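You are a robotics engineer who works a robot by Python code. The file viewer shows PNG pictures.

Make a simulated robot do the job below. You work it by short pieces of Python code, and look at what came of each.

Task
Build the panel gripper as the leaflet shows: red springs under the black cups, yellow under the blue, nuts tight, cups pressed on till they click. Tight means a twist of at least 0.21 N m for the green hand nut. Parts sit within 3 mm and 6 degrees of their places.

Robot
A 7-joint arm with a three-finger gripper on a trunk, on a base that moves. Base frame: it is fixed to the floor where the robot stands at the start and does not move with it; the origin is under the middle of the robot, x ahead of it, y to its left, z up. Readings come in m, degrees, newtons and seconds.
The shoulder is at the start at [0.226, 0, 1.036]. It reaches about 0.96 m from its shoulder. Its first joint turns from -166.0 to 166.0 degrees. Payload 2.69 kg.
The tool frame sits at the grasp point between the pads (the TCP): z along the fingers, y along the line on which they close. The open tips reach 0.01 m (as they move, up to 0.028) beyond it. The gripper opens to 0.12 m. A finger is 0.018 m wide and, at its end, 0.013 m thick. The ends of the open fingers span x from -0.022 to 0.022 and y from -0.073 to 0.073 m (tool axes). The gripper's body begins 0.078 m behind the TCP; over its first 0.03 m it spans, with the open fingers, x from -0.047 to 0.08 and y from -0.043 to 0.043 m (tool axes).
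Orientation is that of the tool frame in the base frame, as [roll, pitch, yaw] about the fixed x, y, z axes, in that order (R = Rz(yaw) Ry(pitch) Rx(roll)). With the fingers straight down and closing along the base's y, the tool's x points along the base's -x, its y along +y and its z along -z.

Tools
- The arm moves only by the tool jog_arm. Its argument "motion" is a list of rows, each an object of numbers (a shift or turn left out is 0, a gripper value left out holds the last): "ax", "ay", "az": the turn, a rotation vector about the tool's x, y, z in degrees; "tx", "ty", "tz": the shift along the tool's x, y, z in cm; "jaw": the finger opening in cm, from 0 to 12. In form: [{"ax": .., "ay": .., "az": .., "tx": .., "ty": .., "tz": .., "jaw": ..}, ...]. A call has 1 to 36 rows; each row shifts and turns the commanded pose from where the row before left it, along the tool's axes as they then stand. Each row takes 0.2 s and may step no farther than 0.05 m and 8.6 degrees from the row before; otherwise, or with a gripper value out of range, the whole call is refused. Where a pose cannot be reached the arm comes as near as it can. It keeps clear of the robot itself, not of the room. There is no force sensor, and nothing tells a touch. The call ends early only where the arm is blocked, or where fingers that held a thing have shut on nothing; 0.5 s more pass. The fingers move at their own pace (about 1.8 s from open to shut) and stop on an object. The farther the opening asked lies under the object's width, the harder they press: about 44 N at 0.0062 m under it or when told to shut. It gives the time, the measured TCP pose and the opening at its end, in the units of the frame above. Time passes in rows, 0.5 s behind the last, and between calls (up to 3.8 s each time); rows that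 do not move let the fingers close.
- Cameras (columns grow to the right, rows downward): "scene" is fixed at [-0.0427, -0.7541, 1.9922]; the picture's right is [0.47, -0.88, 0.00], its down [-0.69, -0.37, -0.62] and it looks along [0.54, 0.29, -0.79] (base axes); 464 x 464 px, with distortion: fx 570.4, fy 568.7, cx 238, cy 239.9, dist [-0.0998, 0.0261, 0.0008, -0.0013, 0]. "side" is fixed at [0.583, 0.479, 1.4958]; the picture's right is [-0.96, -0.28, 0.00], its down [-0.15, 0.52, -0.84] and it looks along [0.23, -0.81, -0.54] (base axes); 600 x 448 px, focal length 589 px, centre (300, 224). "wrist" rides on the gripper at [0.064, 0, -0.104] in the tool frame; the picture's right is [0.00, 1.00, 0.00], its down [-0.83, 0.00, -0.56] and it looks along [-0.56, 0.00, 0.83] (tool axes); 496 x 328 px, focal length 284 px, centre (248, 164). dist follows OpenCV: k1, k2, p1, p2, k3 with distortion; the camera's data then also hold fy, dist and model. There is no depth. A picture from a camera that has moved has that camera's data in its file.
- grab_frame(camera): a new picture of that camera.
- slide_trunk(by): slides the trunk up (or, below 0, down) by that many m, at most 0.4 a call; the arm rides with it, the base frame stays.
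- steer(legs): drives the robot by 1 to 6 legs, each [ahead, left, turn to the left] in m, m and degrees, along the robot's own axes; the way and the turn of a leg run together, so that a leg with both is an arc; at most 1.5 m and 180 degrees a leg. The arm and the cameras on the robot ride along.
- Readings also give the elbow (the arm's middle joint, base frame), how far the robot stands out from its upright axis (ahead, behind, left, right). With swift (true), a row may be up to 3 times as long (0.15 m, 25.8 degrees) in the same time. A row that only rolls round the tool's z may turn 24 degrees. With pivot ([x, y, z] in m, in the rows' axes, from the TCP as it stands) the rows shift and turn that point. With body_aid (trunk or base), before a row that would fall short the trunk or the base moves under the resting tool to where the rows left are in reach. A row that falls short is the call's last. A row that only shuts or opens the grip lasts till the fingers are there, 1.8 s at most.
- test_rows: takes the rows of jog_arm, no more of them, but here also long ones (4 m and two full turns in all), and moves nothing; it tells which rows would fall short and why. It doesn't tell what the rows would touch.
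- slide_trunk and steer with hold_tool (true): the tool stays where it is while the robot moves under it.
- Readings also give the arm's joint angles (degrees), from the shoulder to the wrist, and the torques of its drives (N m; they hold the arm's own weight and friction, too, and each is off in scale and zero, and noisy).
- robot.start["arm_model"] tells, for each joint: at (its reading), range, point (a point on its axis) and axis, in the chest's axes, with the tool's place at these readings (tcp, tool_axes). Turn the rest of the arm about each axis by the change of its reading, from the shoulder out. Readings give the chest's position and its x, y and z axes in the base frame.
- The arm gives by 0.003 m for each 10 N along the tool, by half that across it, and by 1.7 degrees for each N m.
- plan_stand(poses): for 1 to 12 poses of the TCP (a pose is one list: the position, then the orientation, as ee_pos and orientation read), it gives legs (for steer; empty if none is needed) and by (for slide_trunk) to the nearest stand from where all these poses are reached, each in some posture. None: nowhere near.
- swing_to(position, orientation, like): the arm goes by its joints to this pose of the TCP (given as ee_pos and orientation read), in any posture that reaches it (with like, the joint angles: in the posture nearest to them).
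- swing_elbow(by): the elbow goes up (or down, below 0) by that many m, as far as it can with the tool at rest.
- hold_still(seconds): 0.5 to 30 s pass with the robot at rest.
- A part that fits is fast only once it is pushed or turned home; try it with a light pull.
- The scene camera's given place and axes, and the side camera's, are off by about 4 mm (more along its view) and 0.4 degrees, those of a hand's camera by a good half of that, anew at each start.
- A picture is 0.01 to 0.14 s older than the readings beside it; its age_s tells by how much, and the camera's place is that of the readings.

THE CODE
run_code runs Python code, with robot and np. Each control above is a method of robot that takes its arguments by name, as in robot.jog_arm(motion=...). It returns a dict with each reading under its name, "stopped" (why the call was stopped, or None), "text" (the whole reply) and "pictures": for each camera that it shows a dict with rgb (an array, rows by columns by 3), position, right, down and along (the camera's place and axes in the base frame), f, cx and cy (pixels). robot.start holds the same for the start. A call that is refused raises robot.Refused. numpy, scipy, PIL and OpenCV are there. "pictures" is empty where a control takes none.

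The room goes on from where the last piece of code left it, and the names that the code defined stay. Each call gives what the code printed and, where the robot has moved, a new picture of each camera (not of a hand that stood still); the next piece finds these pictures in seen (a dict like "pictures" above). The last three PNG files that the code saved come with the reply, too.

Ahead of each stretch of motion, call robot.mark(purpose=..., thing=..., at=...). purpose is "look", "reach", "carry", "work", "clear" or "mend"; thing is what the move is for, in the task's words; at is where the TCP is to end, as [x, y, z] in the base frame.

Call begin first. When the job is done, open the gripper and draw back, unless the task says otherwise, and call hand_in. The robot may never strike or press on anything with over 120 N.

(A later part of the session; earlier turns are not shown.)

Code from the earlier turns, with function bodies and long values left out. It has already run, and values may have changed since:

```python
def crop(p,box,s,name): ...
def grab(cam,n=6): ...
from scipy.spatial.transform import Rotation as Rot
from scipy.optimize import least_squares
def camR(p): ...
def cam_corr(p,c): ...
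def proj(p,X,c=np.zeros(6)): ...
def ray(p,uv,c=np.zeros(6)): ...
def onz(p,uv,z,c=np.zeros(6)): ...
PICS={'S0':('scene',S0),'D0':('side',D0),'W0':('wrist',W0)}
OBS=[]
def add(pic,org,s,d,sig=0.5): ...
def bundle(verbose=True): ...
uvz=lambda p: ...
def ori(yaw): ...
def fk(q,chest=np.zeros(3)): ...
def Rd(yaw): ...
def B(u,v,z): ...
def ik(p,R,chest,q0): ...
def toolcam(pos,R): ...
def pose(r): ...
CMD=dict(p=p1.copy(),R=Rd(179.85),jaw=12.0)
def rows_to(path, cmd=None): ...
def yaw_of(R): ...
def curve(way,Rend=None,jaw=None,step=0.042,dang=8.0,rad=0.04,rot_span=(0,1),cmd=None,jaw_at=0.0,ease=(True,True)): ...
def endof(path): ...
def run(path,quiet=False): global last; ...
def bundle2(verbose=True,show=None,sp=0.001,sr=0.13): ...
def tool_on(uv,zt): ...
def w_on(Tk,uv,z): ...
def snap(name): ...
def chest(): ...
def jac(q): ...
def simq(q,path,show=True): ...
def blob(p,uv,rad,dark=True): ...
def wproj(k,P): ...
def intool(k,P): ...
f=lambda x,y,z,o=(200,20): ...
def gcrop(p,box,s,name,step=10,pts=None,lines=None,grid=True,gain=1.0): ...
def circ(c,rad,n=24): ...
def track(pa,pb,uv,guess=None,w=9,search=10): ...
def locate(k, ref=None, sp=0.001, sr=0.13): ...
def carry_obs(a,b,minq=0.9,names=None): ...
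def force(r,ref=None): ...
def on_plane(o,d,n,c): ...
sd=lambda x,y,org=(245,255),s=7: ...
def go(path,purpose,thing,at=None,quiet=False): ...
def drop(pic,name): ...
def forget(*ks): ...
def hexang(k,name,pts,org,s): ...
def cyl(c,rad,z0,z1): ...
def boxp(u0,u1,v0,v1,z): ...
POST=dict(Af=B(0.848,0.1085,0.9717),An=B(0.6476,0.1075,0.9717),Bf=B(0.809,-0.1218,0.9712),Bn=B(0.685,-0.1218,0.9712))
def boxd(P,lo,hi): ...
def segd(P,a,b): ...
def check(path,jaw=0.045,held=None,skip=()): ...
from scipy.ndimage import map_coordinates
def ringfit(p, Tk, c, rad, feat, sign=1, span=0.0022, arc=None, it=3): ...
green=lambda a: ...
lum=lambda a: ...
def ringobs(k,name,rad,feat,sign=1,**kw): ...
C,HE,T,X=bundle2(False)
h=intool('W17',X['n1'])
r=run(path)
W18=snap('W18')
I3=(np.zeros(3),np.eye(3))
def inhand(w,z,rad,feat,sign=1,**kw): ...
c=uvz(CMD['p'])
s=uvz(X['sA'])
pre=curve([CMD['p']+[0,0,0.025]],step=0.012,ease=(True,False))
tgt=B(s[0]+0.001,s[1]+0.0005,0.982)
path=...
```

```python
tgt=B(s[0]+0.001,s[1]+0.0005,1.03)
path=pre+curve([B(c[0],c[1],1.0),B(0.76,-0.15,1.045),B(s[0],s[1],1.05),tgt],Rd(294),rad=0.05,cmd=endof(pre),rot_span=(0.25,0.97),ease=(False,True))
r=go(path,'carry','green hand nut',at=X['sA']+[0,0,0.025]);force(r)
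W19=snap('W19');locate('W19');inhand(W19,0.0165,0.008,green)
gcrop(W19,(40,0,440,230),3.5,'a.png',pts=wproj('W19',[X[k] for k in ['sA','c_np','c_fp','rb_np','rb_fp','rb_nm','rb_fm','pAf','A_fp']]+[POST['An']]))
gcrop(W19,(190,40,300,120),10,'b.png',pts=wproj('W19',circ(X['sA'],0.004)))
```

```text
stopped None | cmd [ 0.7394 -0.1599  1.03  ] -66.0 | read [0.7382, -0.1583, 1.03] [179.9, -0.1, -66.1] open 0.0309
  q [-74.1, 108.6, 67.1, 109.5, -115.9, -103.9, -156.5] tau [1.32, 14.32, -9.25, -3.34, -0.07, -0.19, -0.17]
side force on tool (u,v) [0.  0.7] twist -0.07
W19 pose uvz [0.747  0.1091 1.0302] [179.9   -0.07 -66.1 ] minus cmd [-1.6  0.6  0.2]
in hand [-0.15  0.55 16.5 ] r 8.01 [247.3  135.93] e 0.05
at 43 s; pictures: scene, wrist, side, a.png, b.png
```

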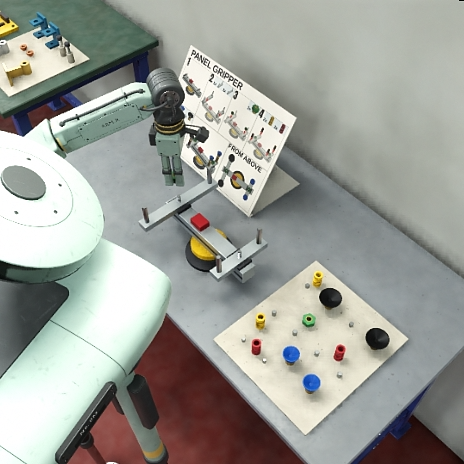

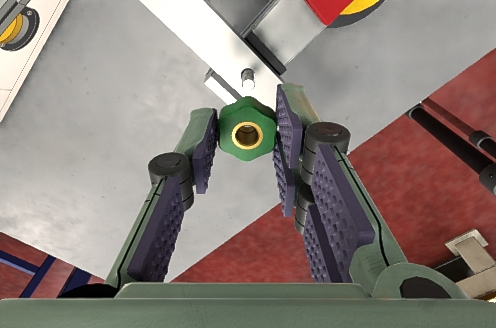

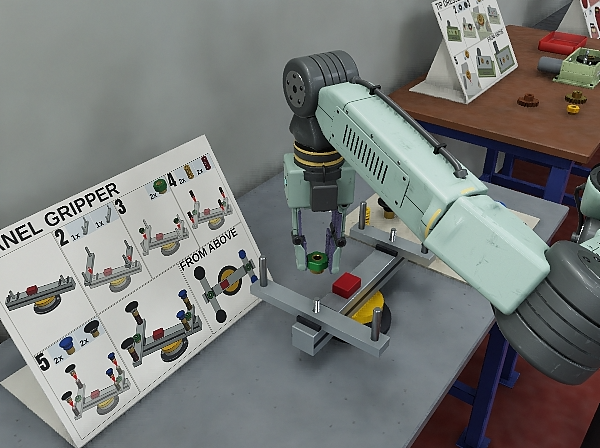

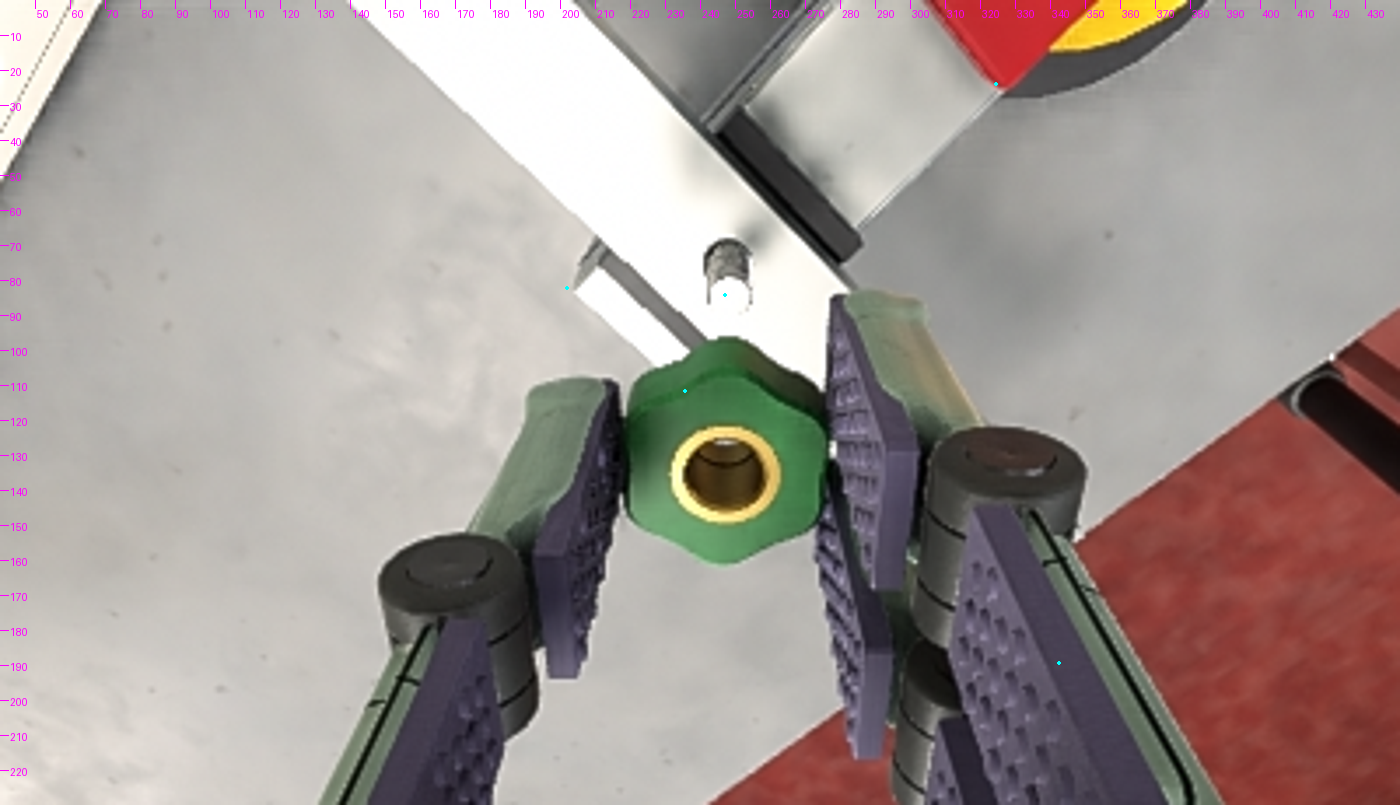

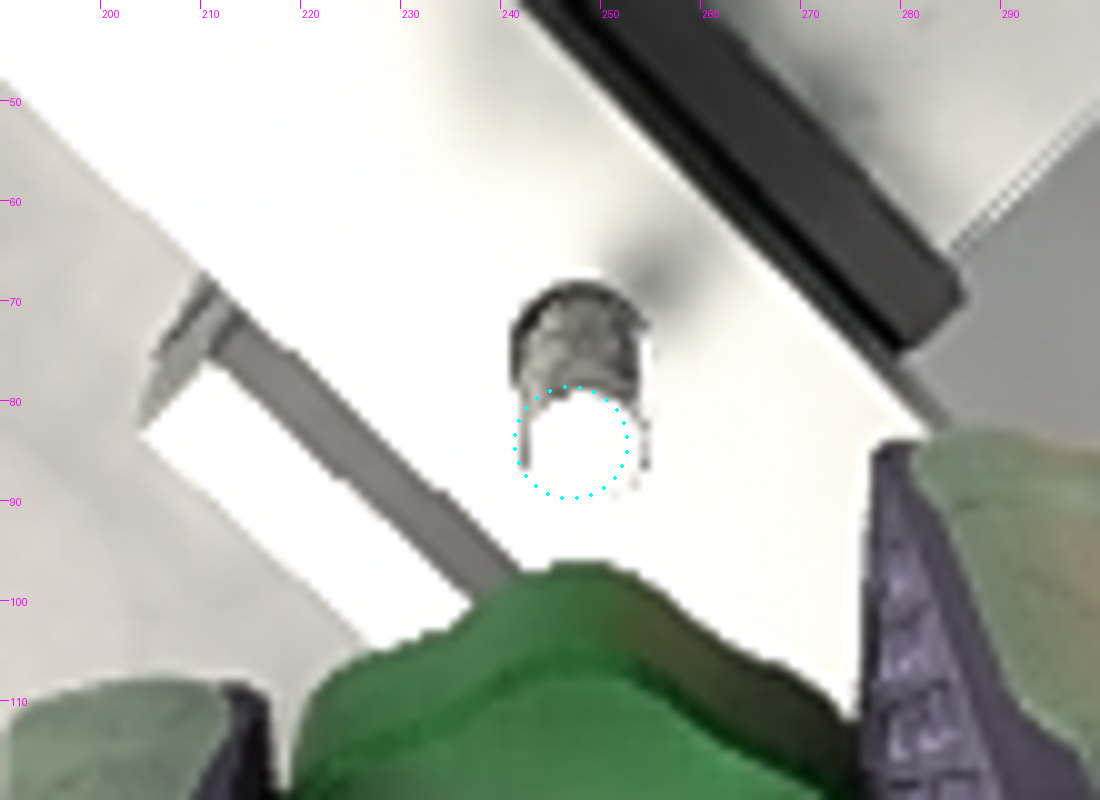

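```python
add('W19',(0,0),1,dict(sA=(248.4,84.8),c_fp=(203.6,83.2),rb_np=(326.6,26.0)))
C,HE,T,X=bundle2(False);print(HE['position'],uvz(X['sA']))
hn,_=inhand(W19,0.0165,0.008,green)
def axis_err(k,h,zb,target):
    P=T[k][0]+T[k][1]@np.array([h[0],h[1],zb]);e=np.asarray(target)-P;print(k,'target - part (u,v,z) mm',(uvz(e)*1000).round(2));return e
e=axis_err('W19',hn,0.038,X['sA'])
tgt=CMD['p']+e+[0,0,0.002]
r=run(curve([tgt],step=0.02));force(r);REF=r
W20=snap('W20');carry_obs('W19','W20',0.8,['rb_np']);locate('W20');D20=grab('side')
e=axis_err('W20',hn,0.038,X['sA'])
gcrop(W20,(140,0,400,180),5,'a.png',pts=wproj('W20',[X[k] for k in ['sA','c_np','c_fp','rb_np','rb_fp']]));gcrop(D20,(290,265,345,320),16,'b.png')
```

```text
[ 0.0671  0.0009 -0.1079] [0.7476 0.1079 0.9396]
in hand [-0.14  0.54 16.5 ] r 8.02 [247.31 135.94] e 0.05
W19 target - part (u,v,z) mm [  0.21  -1.21 -52.45]
stopped None | cmd [ 0.7391 -0.1611  0.9796] -66.0 | read [0.7376, -0.1605, 0.9795] [179.8, -0.1, -65.6] open 0.0309
  q [-74.9, 105.4, 71.7, 114.4, -112.0, -99.5, -158.2] tau [1.53, 13.77, -8.75, -2.98, -0.06, -0.29, -0.13]
side force on tool (u,v) [0.4 0.5] twist -0.03
rb_np [-5.   -3.17] 0.793; 
W20 pose uvz [0.7469 0.1066 0.9796] [179.87  -0.07 -65.64] minus cmd [-1.9 -0.7  0. ]
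W20 target - part (u,v,z) mm [ 1.11  1.65 -1.96]
at 45 s; pictures: scene, wrist, side, a.png, b.png
```

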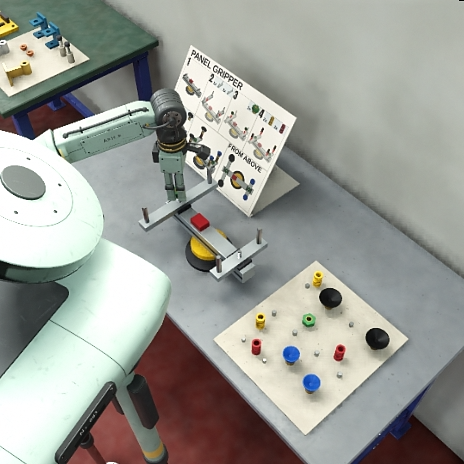

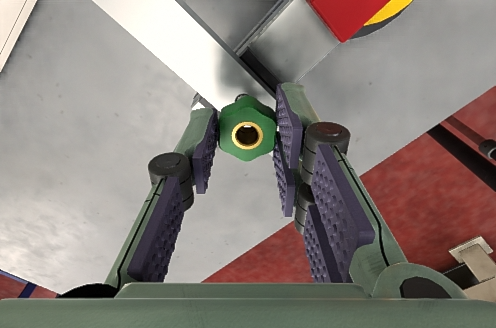

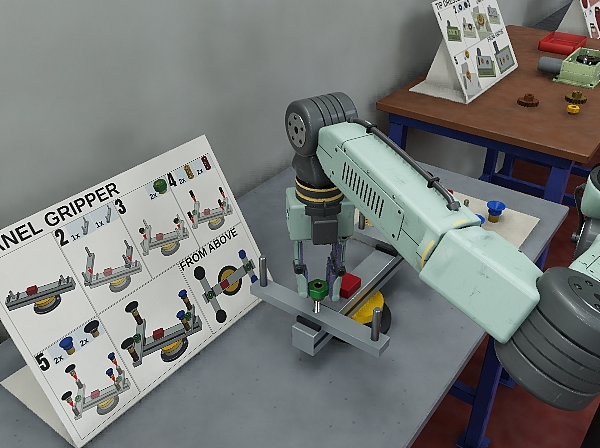

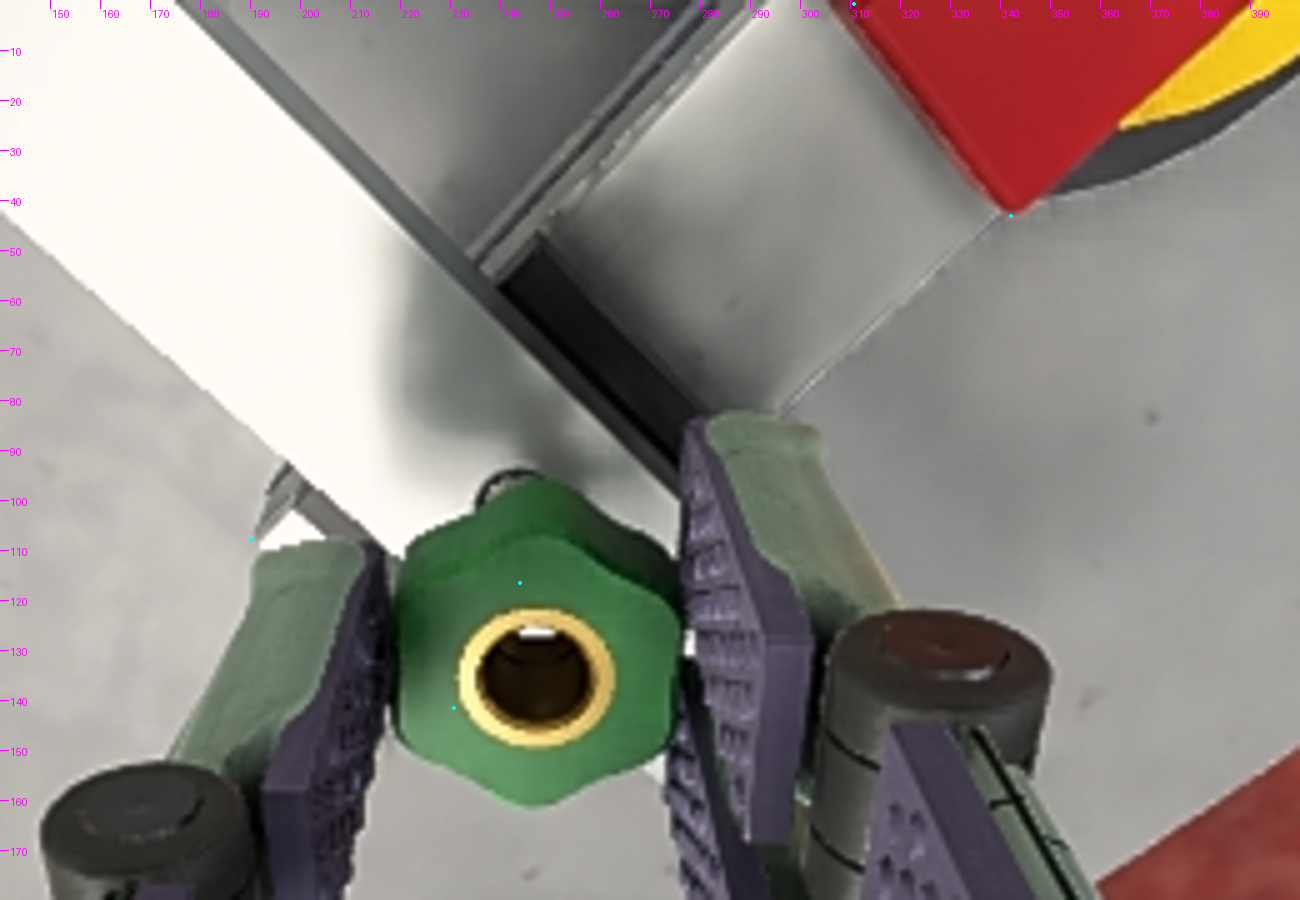

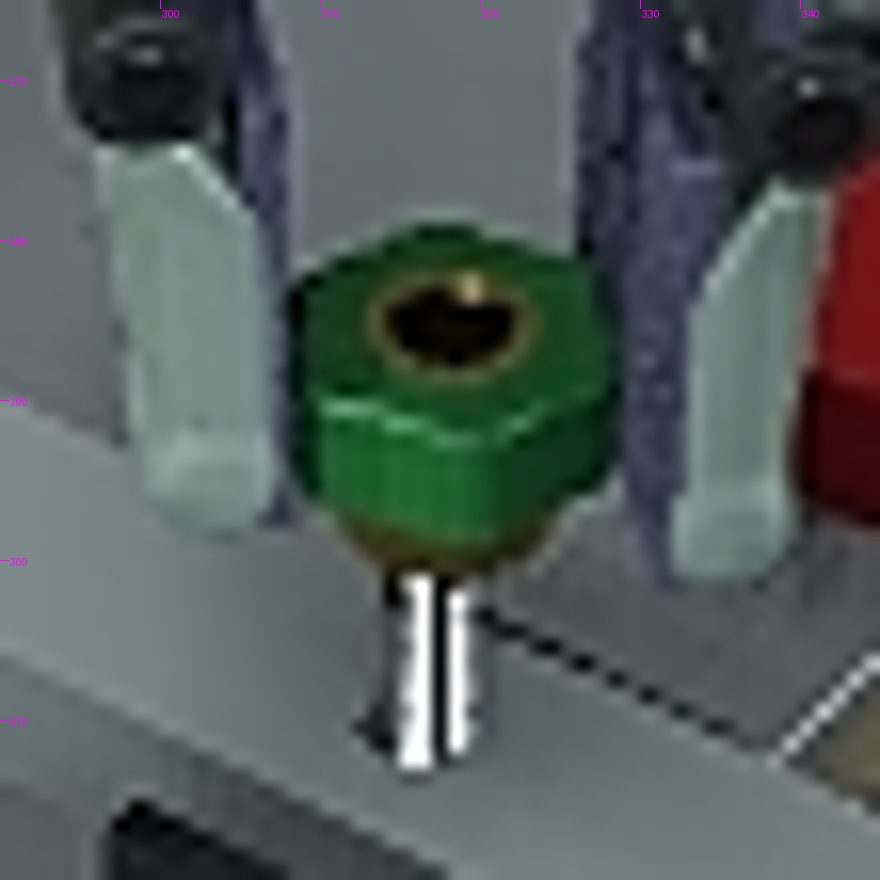

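```python
add('W20',(0,0),1,dict(rb_np=(342.7,43.4),c_fp=(190.5,108.2)));locate('W20');e=axis_err('W20',hn,0.038,X['sA'])
a=CMD['p']+e*[1,1,0]+[0,0,-0.001]
r=run([(a,CMD['R'],None)]+[(a+[0,0,-z],CMD['R'],None) for z in (0.002,0.0045,0.007)]);force(r,REF)
W21=snap('W21');carry_obs('W20','W21',0.8,['rb_np']);locate('W21');e=axis_err('W21',hn,0.038,X['sA']);inhand(W21,0.0165,0.008,green)
D21=grab('side');gcrop(D21,(290,265,345,320),12,'b.png');gcrop(W21,(200,85,300,175),8,'a.png')
```

```text
W20 pose uvz [0.7471 0.1067 0.9794] [179.87  -0.07 -65.64] minus cmd [-1.7 -0.6 -0.2]
W20 target - part (u,v,z) mm [ 0.96  1.52 -1.77]
stopped None | cmd [ 0.7406 -0.16    0.9716] -66.0 | read [0.7396, -0.1604, 0.9711] [179.8, 0.0, -65.6] open 0.0309
  q [-74.9, 104.8, 72.6, 114.8, -111.0, -99.0, -158.2] tau [1.3, 13.33, -9.3, -2.81, 0.11, 0.14, -0.14]
side force on tool (u,v) [-1.4  0.6] twist -0.04 | change of force (u,v,z) [-1.6  0.1  0.5]
rb_np [ 0.   -1.67] 0.967; 
W21 pose uvz [0.7483 0.1084 0.9713] [179.92   0.01 -65.67] minus cmd [-1.5 -0.4 -0.2]
W21 target - part (u,v,z) mm [-0.19 -0.26  6.3 ]
in hand [-0.14  0.52 16.5 ] r 8.05 [247.26 135.94] e 0.05
at 46 s; pictures: scene, wrist, side, b.png, a.png
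```

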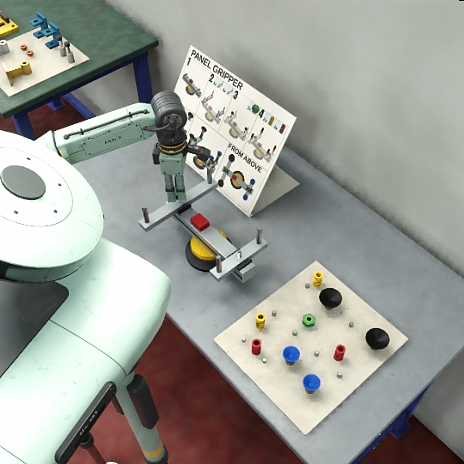

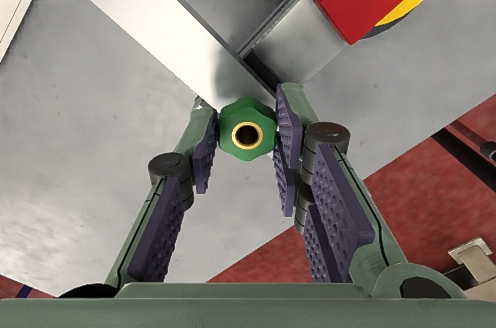

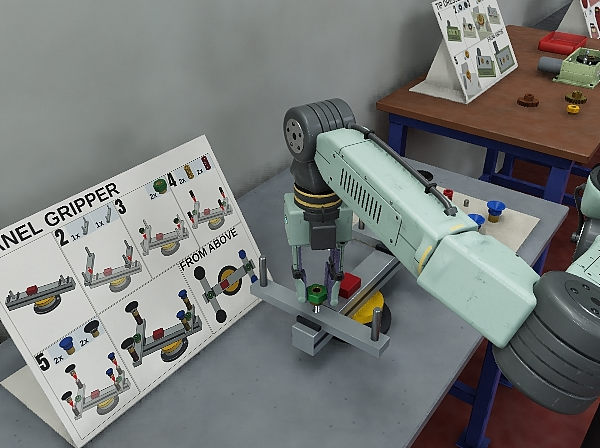

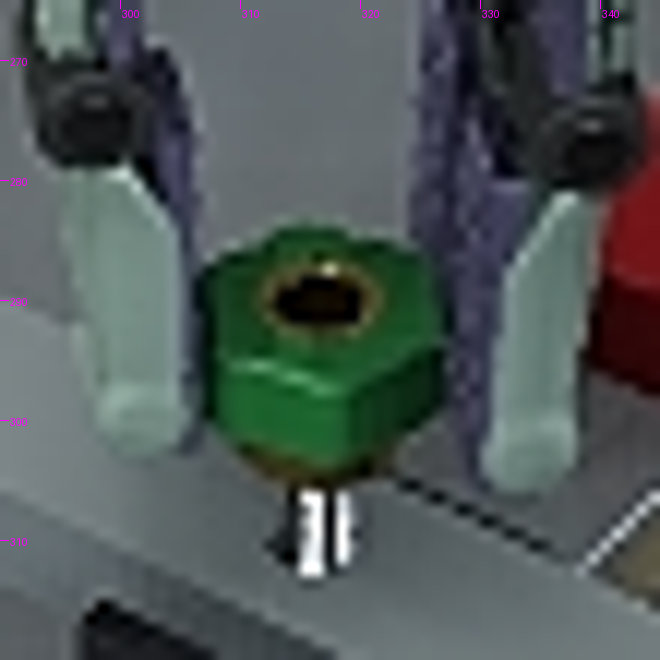

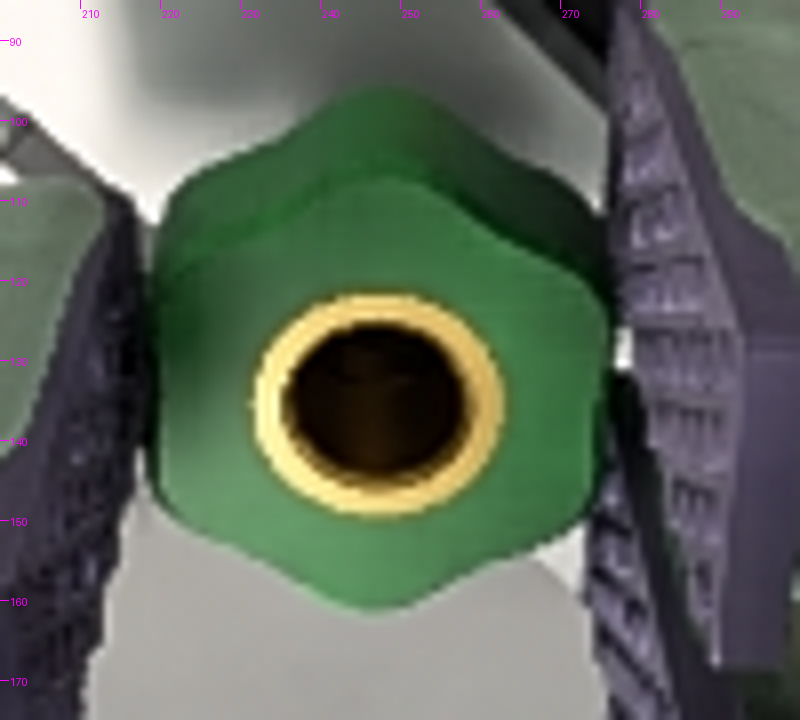

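```python
a=CMD['p']+B(-0.0003,0,0)
r=run([(a+[0,0,-z],CMD['R'],None) for z in (0.003,0.006,0.008)]);force(r,REF)
W22=snap('W22');carry_obs('W21','W22',0.8,['rb_np']);locate('W22');e=axis_err('W22',hn,0.038,X['sA']);inhand(W22,0.0165,0.008,green)
```

```text
stopped None | cmd [ 0.7403 -0.1599  0.9636] -66.0 | read [0.7376, -0.1595, 0.9636] [179.8, 0.0, -65.6] open 0.0309
  q [-75.0, 104.1, 73.4, 115.4, -110.2, -98.4, -158.4] tau [1.19, 13.75, -8.92, -2.73, 0.12, -0.08, -0.15]
side force on tool (u,v) [-0.6  0.2] twist -0.05 | change of force (u,v,z) [-0.9 -0.3  0.6]
rb_np [2.33 2.  ] 0.986; 
W22 pose uvz [0.748  0.1083 0.9627] [179.84   0.05 -65.65] minus cmd [-1.5 -0.5 -0.9]
W22 target - part (u,v,z) mm [ 0.1  -0.15 14.95]
in hand [-0.15  0.5  16.5 ] r 8.05 [247.22 135.96] e 0.05
at 47 s; pictures: scene, wrist, side
```

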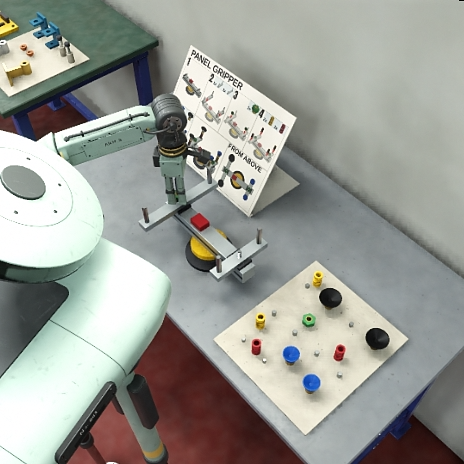

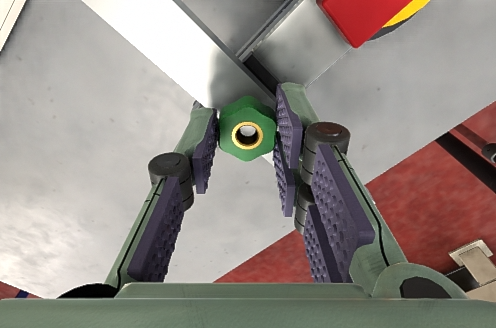

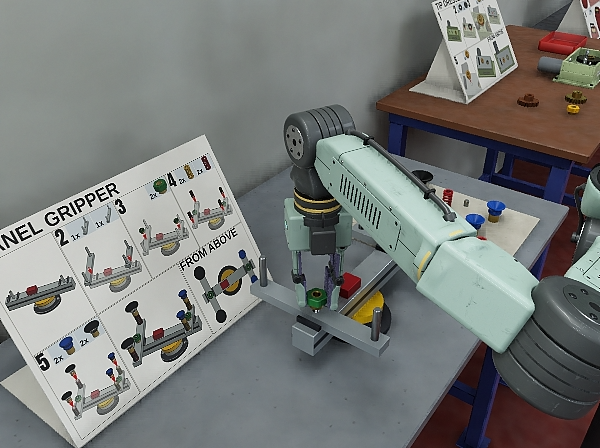

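```python
a=CMD['p'].copy()
r=run([(a+[0,0,-z],CMD['R'],None) for z in (0.003,0.0055,0.007)]);force(r,REF)
W23=snap('W23');carry_obs('W22','W23',0.8,['rb_np']);locate('W23');e=axis_err('W23',hn,0.038,X['sA']);inhand(W23,0.0165,0.008,green)
D23=grab('side');gcrop(D23,(290,275,345,330),12,'b.png');gcrop(W23,(200,85,300,175),8,'a.png')
```

```text
stopped None | cmd [ 0.7403 -0.1599  0.9566] -66.0 | read [0.7387, -0.1596, 0.9615] [179.7, 0.0, -65.6] open 0.0309
  q [-74.9, 103.9, 73.7, 115.5, -109.9, -98.4, -158.4] tau [2.06, 11.05, -5.98, -1.95, 0.61, 0.97, -0.16]
side force on tool (u,v) [-5.   0.1] twist -0.06 | change of force (u,v,z) [-5.2 -0.3 11.9]
rb_np [1.   0.17] 0.991; 
W23 pose uvz [0.7479 0.1086 0.961 ] [179.84   0.04 -65.66] minus cmd [-1.6 -0.2  4.4]
W23 target - part (u,v,z) mm [ 0.2  -0.41 16.62]
in hand [-0.13  0.52 16.5 ] r 8.05 [247.26 135.92] e 0.05
at 47 s; pictures: scene, wrist, side, b.png, a.png
```

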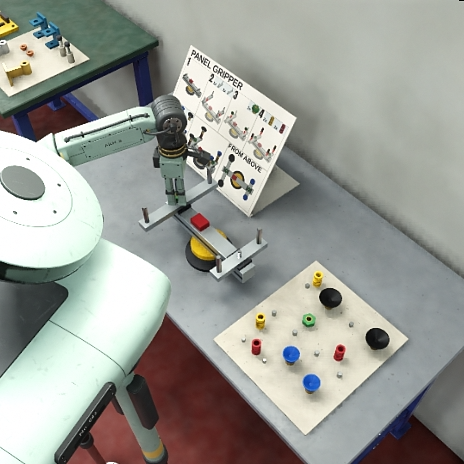

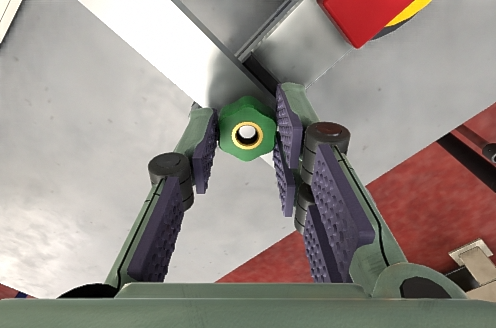

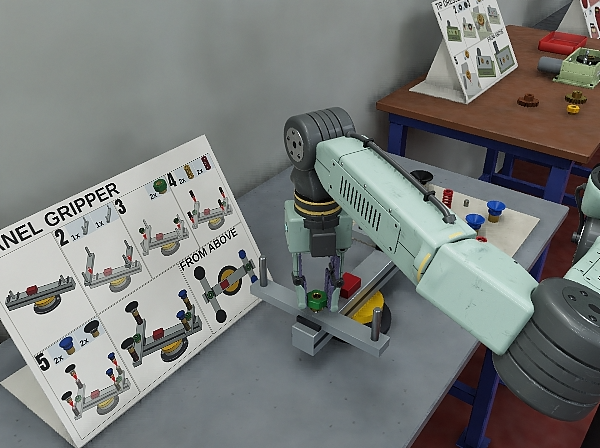

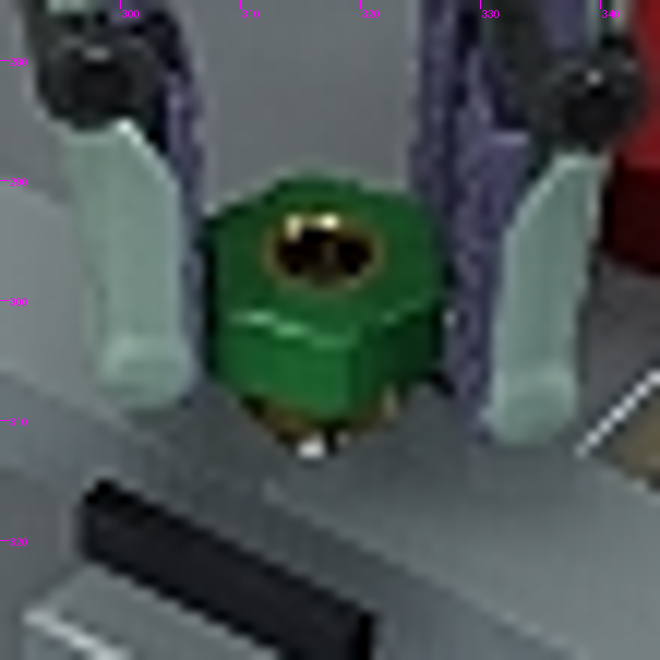

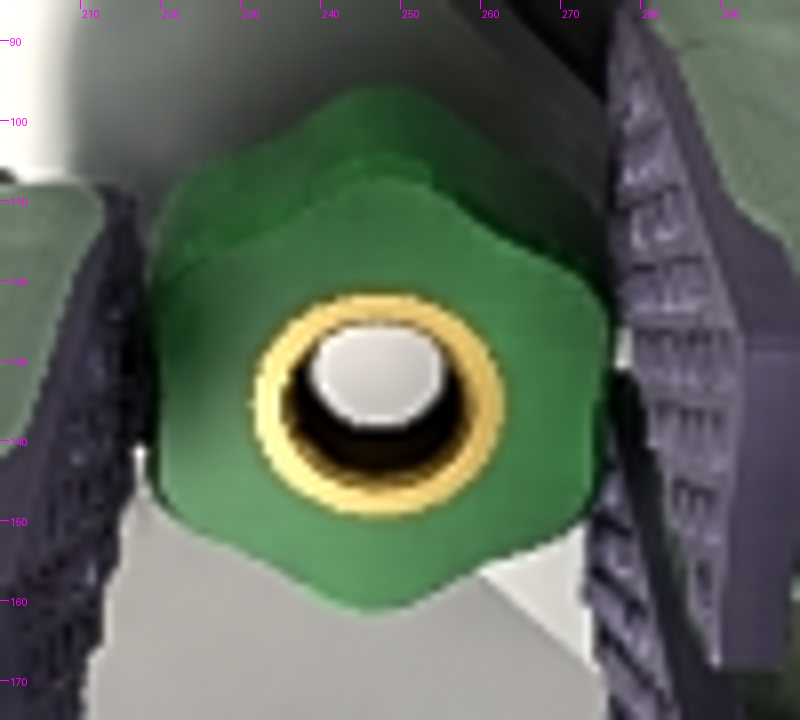

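```python
def roll(deg,cmd=None,per=22.0,jaw=None):
    cmd=cmd or CMD;n=int(np.ceil(abs(deg)/per))
    return [(cmd['p'].copy(),cmd['R']@Rot.from_euler('z',deg*(i+1)/n,degrees=True).as_matrix(),jaw if i==0 else None) for i in range(n)]
def studdepth(w):
    g=w['rgb'].astype(float).mean(2)[:,245:250].mean(1)
    print('profile',dict(zip(range(124,150),g[124:150].round().astype(int).tolist())))
studdepth(W23)
pre=[(CMD['p']+B(-0.0008,0,0.001),CMD['R'],None)]
r=go(pre+roll(120,endof(pre)),'work','green hand nut');force(r,REF)
W24=snap('W24');locate('W24');inhand(W24,0.0165,0.008,green);studdepth(W24)
D24=grab('side');gcrop(D24,(290,275,345,330),12,'b.png');gcrop(W24,(200,85,300,175),8,'a.png')
```

```text
profile {124: 172, 125: 150, 126: 227, 127: 220, 128: 215, 129: 214, 130: 211, 131: 208, 132: 204, 133: 200, 134: 197, 135: 193, 136: 197, 137: 212, 138: 63, 139: 0, 140: 9, 141: 11, 142: 8, 143: 11, 144: 46, 145: 90, 146: 159, 147: 203, 148: 205, 149: 135}
stopped None | cmd [ 0.7395 -0.1596  0.9576] 174.0 | read [0.7374, -0.1599, 0.9603] [179.8, -0.1, 174.0] open 0.0309
  q [-74.7, 103.0, 73.0, 115.7, -109.3, -99.2, -38.7] tau [-0.1, 12.32, -6.21, -3.07, 0.95, -0.87, -0.06]
side force on tool (u,v) [ 0.8 -3.9] twist 0.04 | change of force (u,v,z) [ 0.4 -4.4  7.3]
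W24 pose uvz [0.747  0.1078 0.9608] [179.83  -0.06 174.  ] minus cmd [-1.7 -1.1  3.2]
in hand [-0.21  0.51 16.5 ] r 8.02 [247.25 136.06] e 0.05
profile {124: 77, 125: 52, 126: 52, 127: 52, 128: 53, 129: 55, 130: 56, 131: 53, 132: 51, 133: 49, 134: 47, 135: 46, 136: 48, 137: 52, 138: 23, 139: 2, 140: 5, 141: 6, 142: 3, 143: 12, 144: 75, 145: 149, 146: 128, 147: 84, 148: 93, 149: 50}
at 49 s; pictures: scene, wrist, side, b.png, a.png
```

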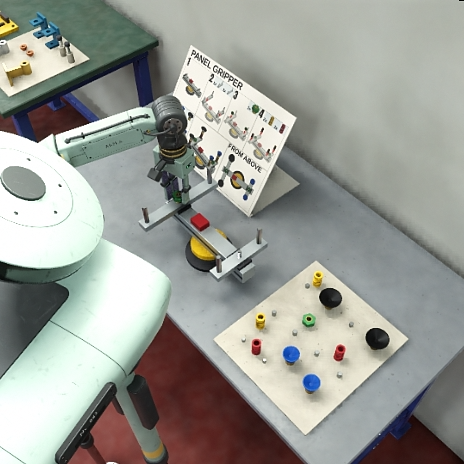

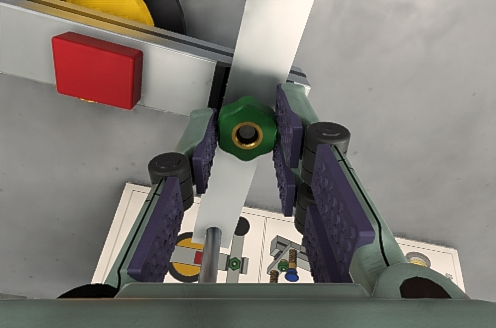

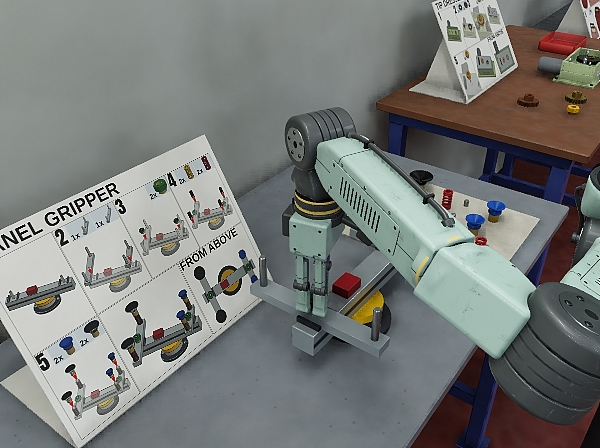

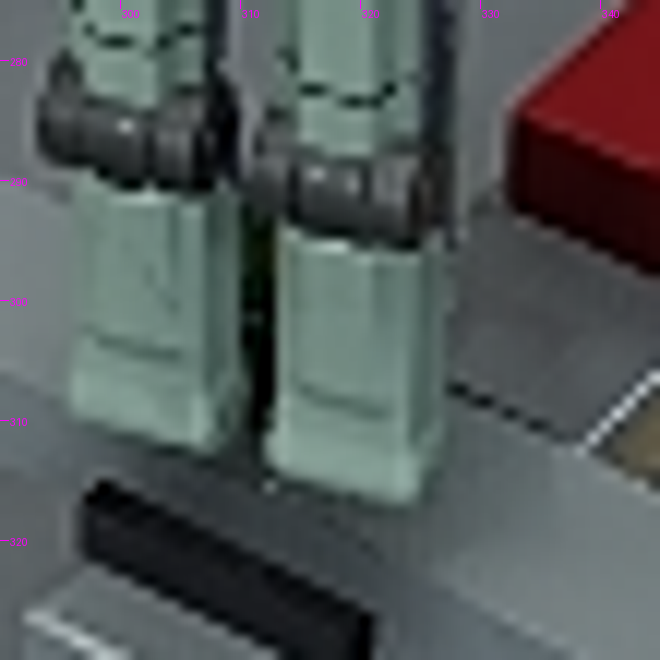

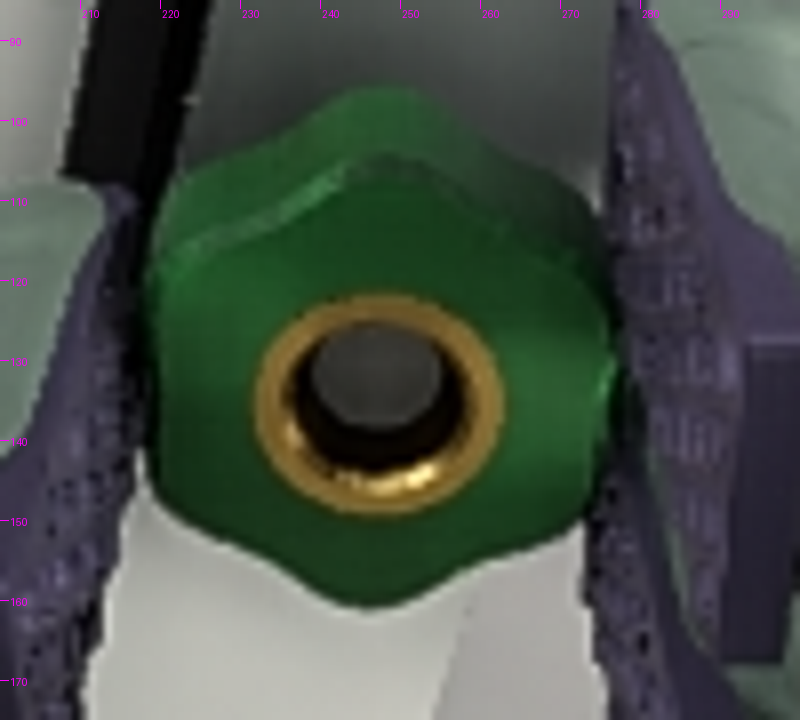

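```python
pre=[(CMD['p']+B(0,-0.0004,0),CMD['R']@Rot.from_euler('z',8,degrees=True).as_matrix(),None)]
r=run(pre+roll(192,endof(pre)));force(r,REF)
W25=snap('W25');locate('W25');inhand(W25,0.0165,0.008,green);studdepth(W25)
D25=grab('side');gcrop(D25,(290,275,345,330),12,'b.png');gcrop(W25,(200,85,300,175),8,'a.png')
```

```text
stopped None | cmd [ 0.7394 -0.16    0.9576] -26.0 | read [0.7375, -0.1589, 0.961] [179.8, 0.1, -25.9] open 0.0309
  q [-73.7, 99.3, 71.0, 115.7, -107.2, -102.7, 160.2] tau [1.11, 13.08, -7.34, -1.89, -0.04, -0.21, -0.11]
side force on tool (u,v) [0.1 0.6] twist -0.01 | change of force (u,v,z) [-0.1  0.2  4.7]
W25 pose uvz [0.7466 0.108  0.96  ] [179.86   0.14 -25.9 ] minus cmd [-2.1 -0.4  2.4]
in hand [-0.17  0.52 16.5 ] r 7.86 [247.26 136.  ] e 0.04
profile {124: 53, 125: 67, 126: 21, 127: 21, 128: 23, 129: 23, 130: 23, 131: 25, 132: 25, 133: 26, 134: 25, 135: 25, 136: 25, 137: 25, 138: 27, 139: 7, 140: 5, 141: 7, 142: 5, 143: 7, 144: 52, 145: 119, 146: 98, 147: 75, 148: 79, 149: 72}
at 52 s; pictures: scene, wrist, side, b.png, a.png
```

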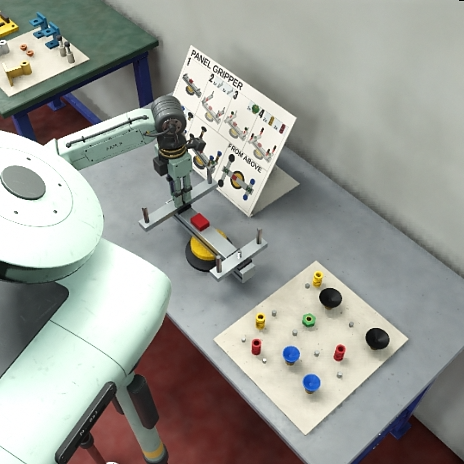

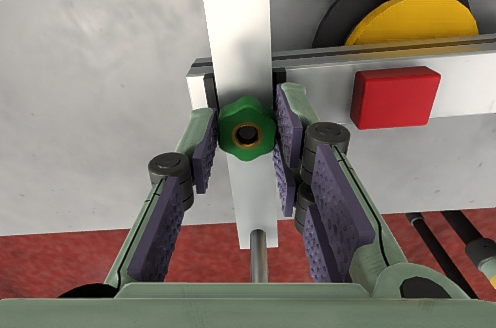

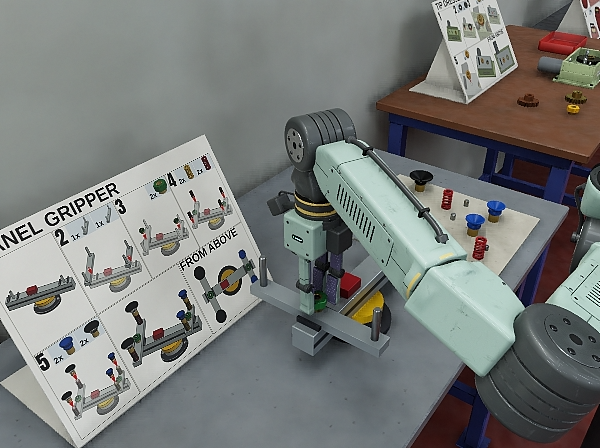

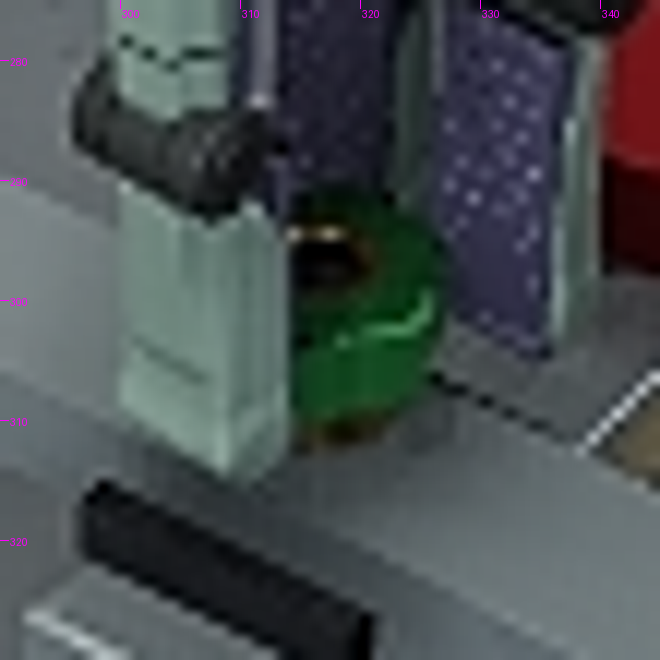

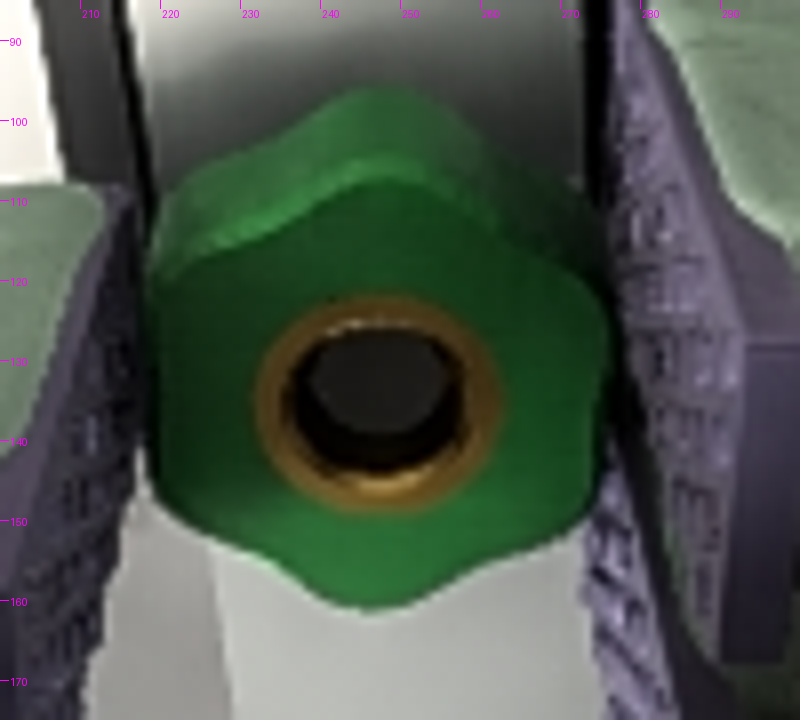

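```python
def screw(deg,cmd=None,dz=0.0,per=22.0):
    p=roll(deg,cmd,per);n=len(p)
    return [(q+[0,0,dz*(i+1)/n],Q,j) for i,(q,Q,j) in enumerate(p)]
def regrip(back=300,dz=0.0,du=0,dv=0):
    a=CMD['p']+B(du,dv,dz);pre=[(a,CMD['R'],4.1)]
    if dz or du or dv: pre=[(a,CMD['R'],None)]+pre
    p=pre+roll(-back,endof(pre),per=23.5)
    return p+[(a,p[-1][1],2.0)]
r=run(regrip(300,0.0015));force(r,REF)
W26=snap('W26');inhand(W26,0.0165,0.008,green);studdepth(W26)
try:
    r=run(screw(300,dz=-0.002))
except robot.Refused as ex:
    print('refused',ex)
force(r,REF)
W27=snap('W27');locate('W27');inhand(W27,0.0165,0.008,green);studdepth(W27)
D27=grab('side');gcrop(D27,(290,275,345,330),12,'b.png');gcrop(W26,(200,85,300,175),6,'a.png');gcrop(W27,(200,85,300,175),6,'c.png',gain=1.5)
```

```text
stopped None | cmd [ 0.7394 -0.16    0.9591] -86.0 | read [0.7387, -0.1593, 0.9599] [180.0, 0.0, -85.7] open 0.0314
  q [-76.7, 110.4, 77.3, 115.7, -113.8, -92.1, -136.1] tau [1.41, 12.9, -8.53, -3.63, 0.04, -0.1, -0.12]
side force on tool (u,v) [-0.4  0.4] twist -0.02 | change of force (u,v,z) [-0.9 -0.3  0.8]
in hand [-0.35  0.58 16.5 ] r 8.01 [247.4  136.31] e 0.06
profile {124: 239, 125: 242, 126: 252, 127: 254, 128: 254, 129: 254, 130: 254, 131: 254, 132: 254, 133: 254, 134: 254, 135: 254, 136: 254, 137: 254, 138: 254, 139: 255, 140: 93, 141: 49, 142: 50, 143: 41, 144: 41, 145: 91, 146: 187, 147: 246, 148: 246, 149: 240}
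stopped None | cmd [ 0.7394 -0.16    0.9571] -26.0 | read [0.738, -0.16, 0.9577] [179.9, 0.3, -25.8] open 0.0308
  q [-73.7, 99.9, 71.6, 115.7, -107.4, -102.1, 160.2] tau [2.49, 13.97, -9.41, -3.29, 0.62, 0.73, -0.11]
side force on tool (u,v) [-4.2 -0.3] twist -0.01 | change of force (u,v,z) [-4.6 -0.6  0.3]
W27 pose uvz [0.7471 0.1081 0.9579] [179.94   0.33 -25.75] minus cmd [-1.6 -0.3  0.9]
in hand [-0.28  0.5  16.5 ] r 7.89 [247.22 136.19] e 0.05
profile {124: 49, 125: 61, 126: 14, 127: 31, 128: 32, 129: 31, 130: 32, 131: 32, 132: 33, 133: 33, 134: 33, 135: 33, 136: 32, 137: 31, 138: 31, 139: 32, 140: 25, 141: 4, 142: 4, 143: 3, 144: 34, 145: 111, 146: 95, 147: 74, 148: 76, 149: 72}
at 60 s; pictures: scene, wrist, side, b.png, a.png, c.png
```

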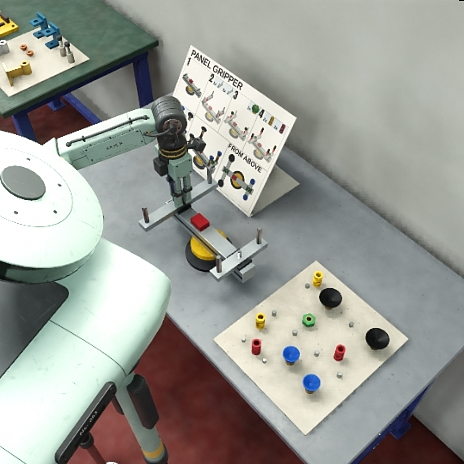

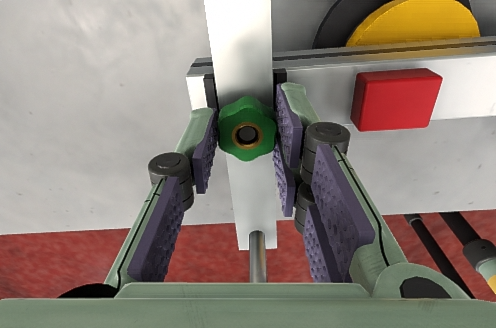

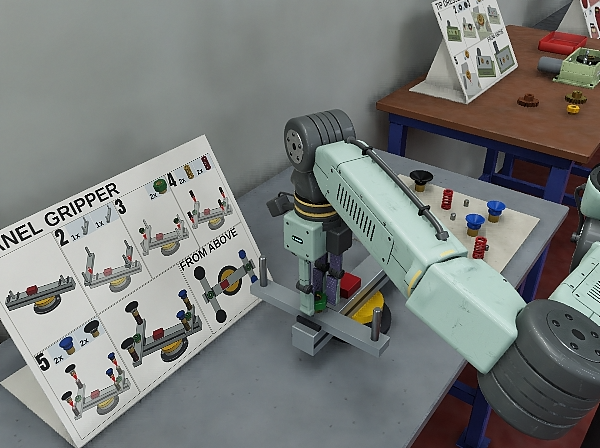

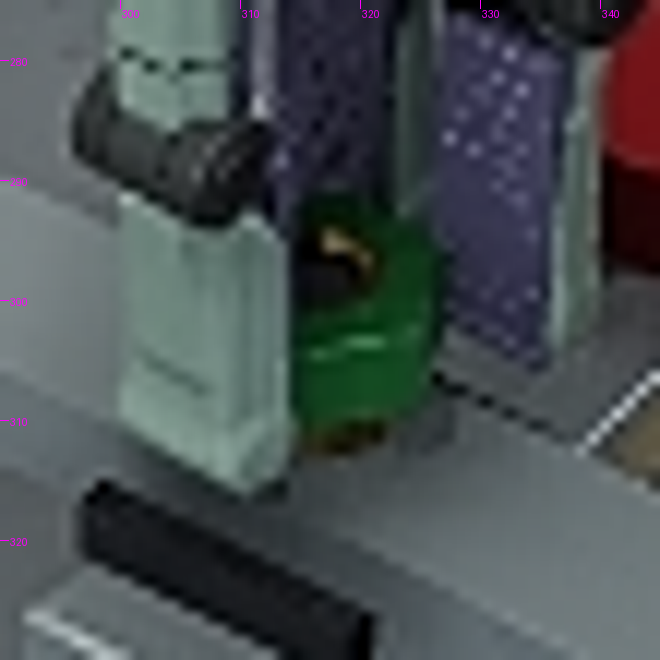

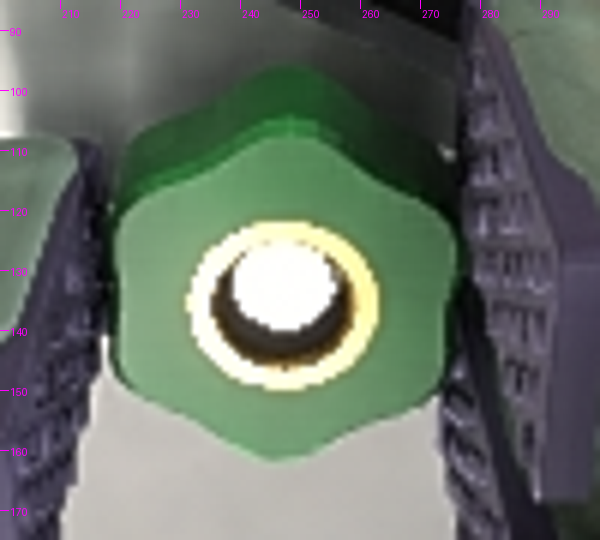

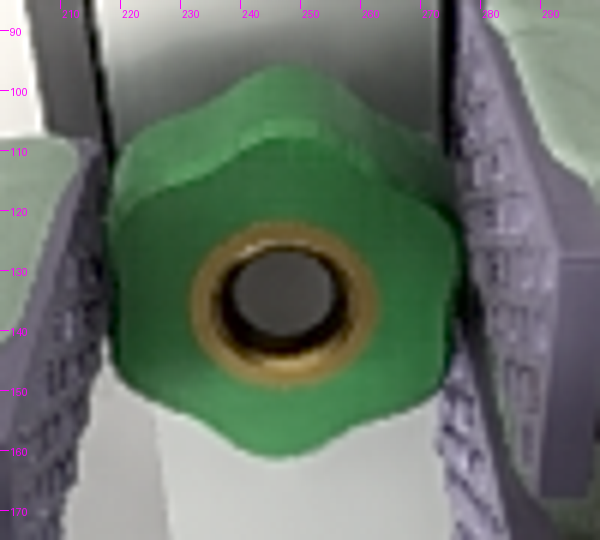

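```python
def twist(r): return r['joint torques'][6]+0.11
def stroke(total,step,dz_per_turn=-0.0018,lim=0.15):
    done=0
    while done<total-1e-6:
        d=min(step,total-done);r=run(screw(d,dz=dz_per_turn*d/360,per=20),quiet=True);done+=d
        print(done,'twist %.2f'%twist(r),'open',r['opening'],'yaw lag %.1f'%((r['orientation'][2]-yaw_of(CMD['R'])+180)%360-180),'z',r['ee_pos'][2],'q7',r['joint angles'][6],end=' | ');force(r,REF)
        if r['stopped'] or abs(twist(r))>lim: return True
    return False
def regrip(back=300,dz=0.0,du=0,dv=0,jaw=2.75):
    a=CMD['p']+B(du,dv,dz);pre=[(CMD['p'].copy(),CMD['R'],4.1)]
    p=pre+[(a,Q,j) for q,Q,j in roll(-back,endof(pre),per=23.5)]
    return p+[(a,p[-1][1],jaw)]
r=run(regrip(300,0,-0.0003));force(r,REF)
hit=stroke(300,100)
W28=snap('W28');inhand(W28,0.0165,0.008,green);studdepth(W28)
D28=grab('side');gcrop(D28,(290,275,345,330),12,'b.png');gcrop(W28,(200,85,300,175),6,'c.png',gain=1.5)
```

```text
stopped None | cmd [ 0.7391 -0.1599  0.9571] -86.0 | read [0.7385, -0.1598, 0.9577] [179.9, 0.1, -85.8] open 0.0313
  q [-76.8, 110.4, 77.4, 115.7, -113.7, -92.0, -135.9] tau [1.06, 12.59, -8.76, -3.26, -0.04, -0.14, -0.07]
side force on tool (u,v) [-0.2  0.6] twist 0.03 | change of force (u,v,z) [-0.6 -0.   1. ]
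100 twist 0.02 open 0.0313 yaw lag 0.0 z 0.9577 q7 -38.3 | side force on tool (u,v) [ 2.  -1.3] twist 0.01 | change of force (u,v,z) [ 1.8 -1.9  0.3]
200 twist 0.02 open 0.0313 yaw lag 0.0 z 0.9584 q7 60.9 | side force on tool (u,v) [ 0.5 -2.8] twist 0.01 | change of force (u,v,z) [ 0.1 -3.2  2.2]
300 twist 0.02 open 0.0313 yaw lag 0.2 z 0.957 q7 160.2 | side force on tool (u,v) [-2.   1.6] twist 0.01 | change of force (u,v,z) [-2.4  1.3  0.8]
in hand [ 0.01  0.46 16.5 ] r 7.87 [247.15 135.67] e 0.05
profile {124: 92, 125: 38, 126: 5, 127: 41, 128: 46, 129: 45, 130: 45, 131: 45, 132: 46, 133: 47, 134: 48, 135: 48, 136: 48, 137: 48, 138: 48, 139: 50, 140: 54, 141: 20, 142: 1, 143: 20, 144: 93, 145: 92, 146: 80, 147: 78, 148: 80, 149: 70}
at 68 s; pictures: scene, wrist, side, b.png, c.png
```

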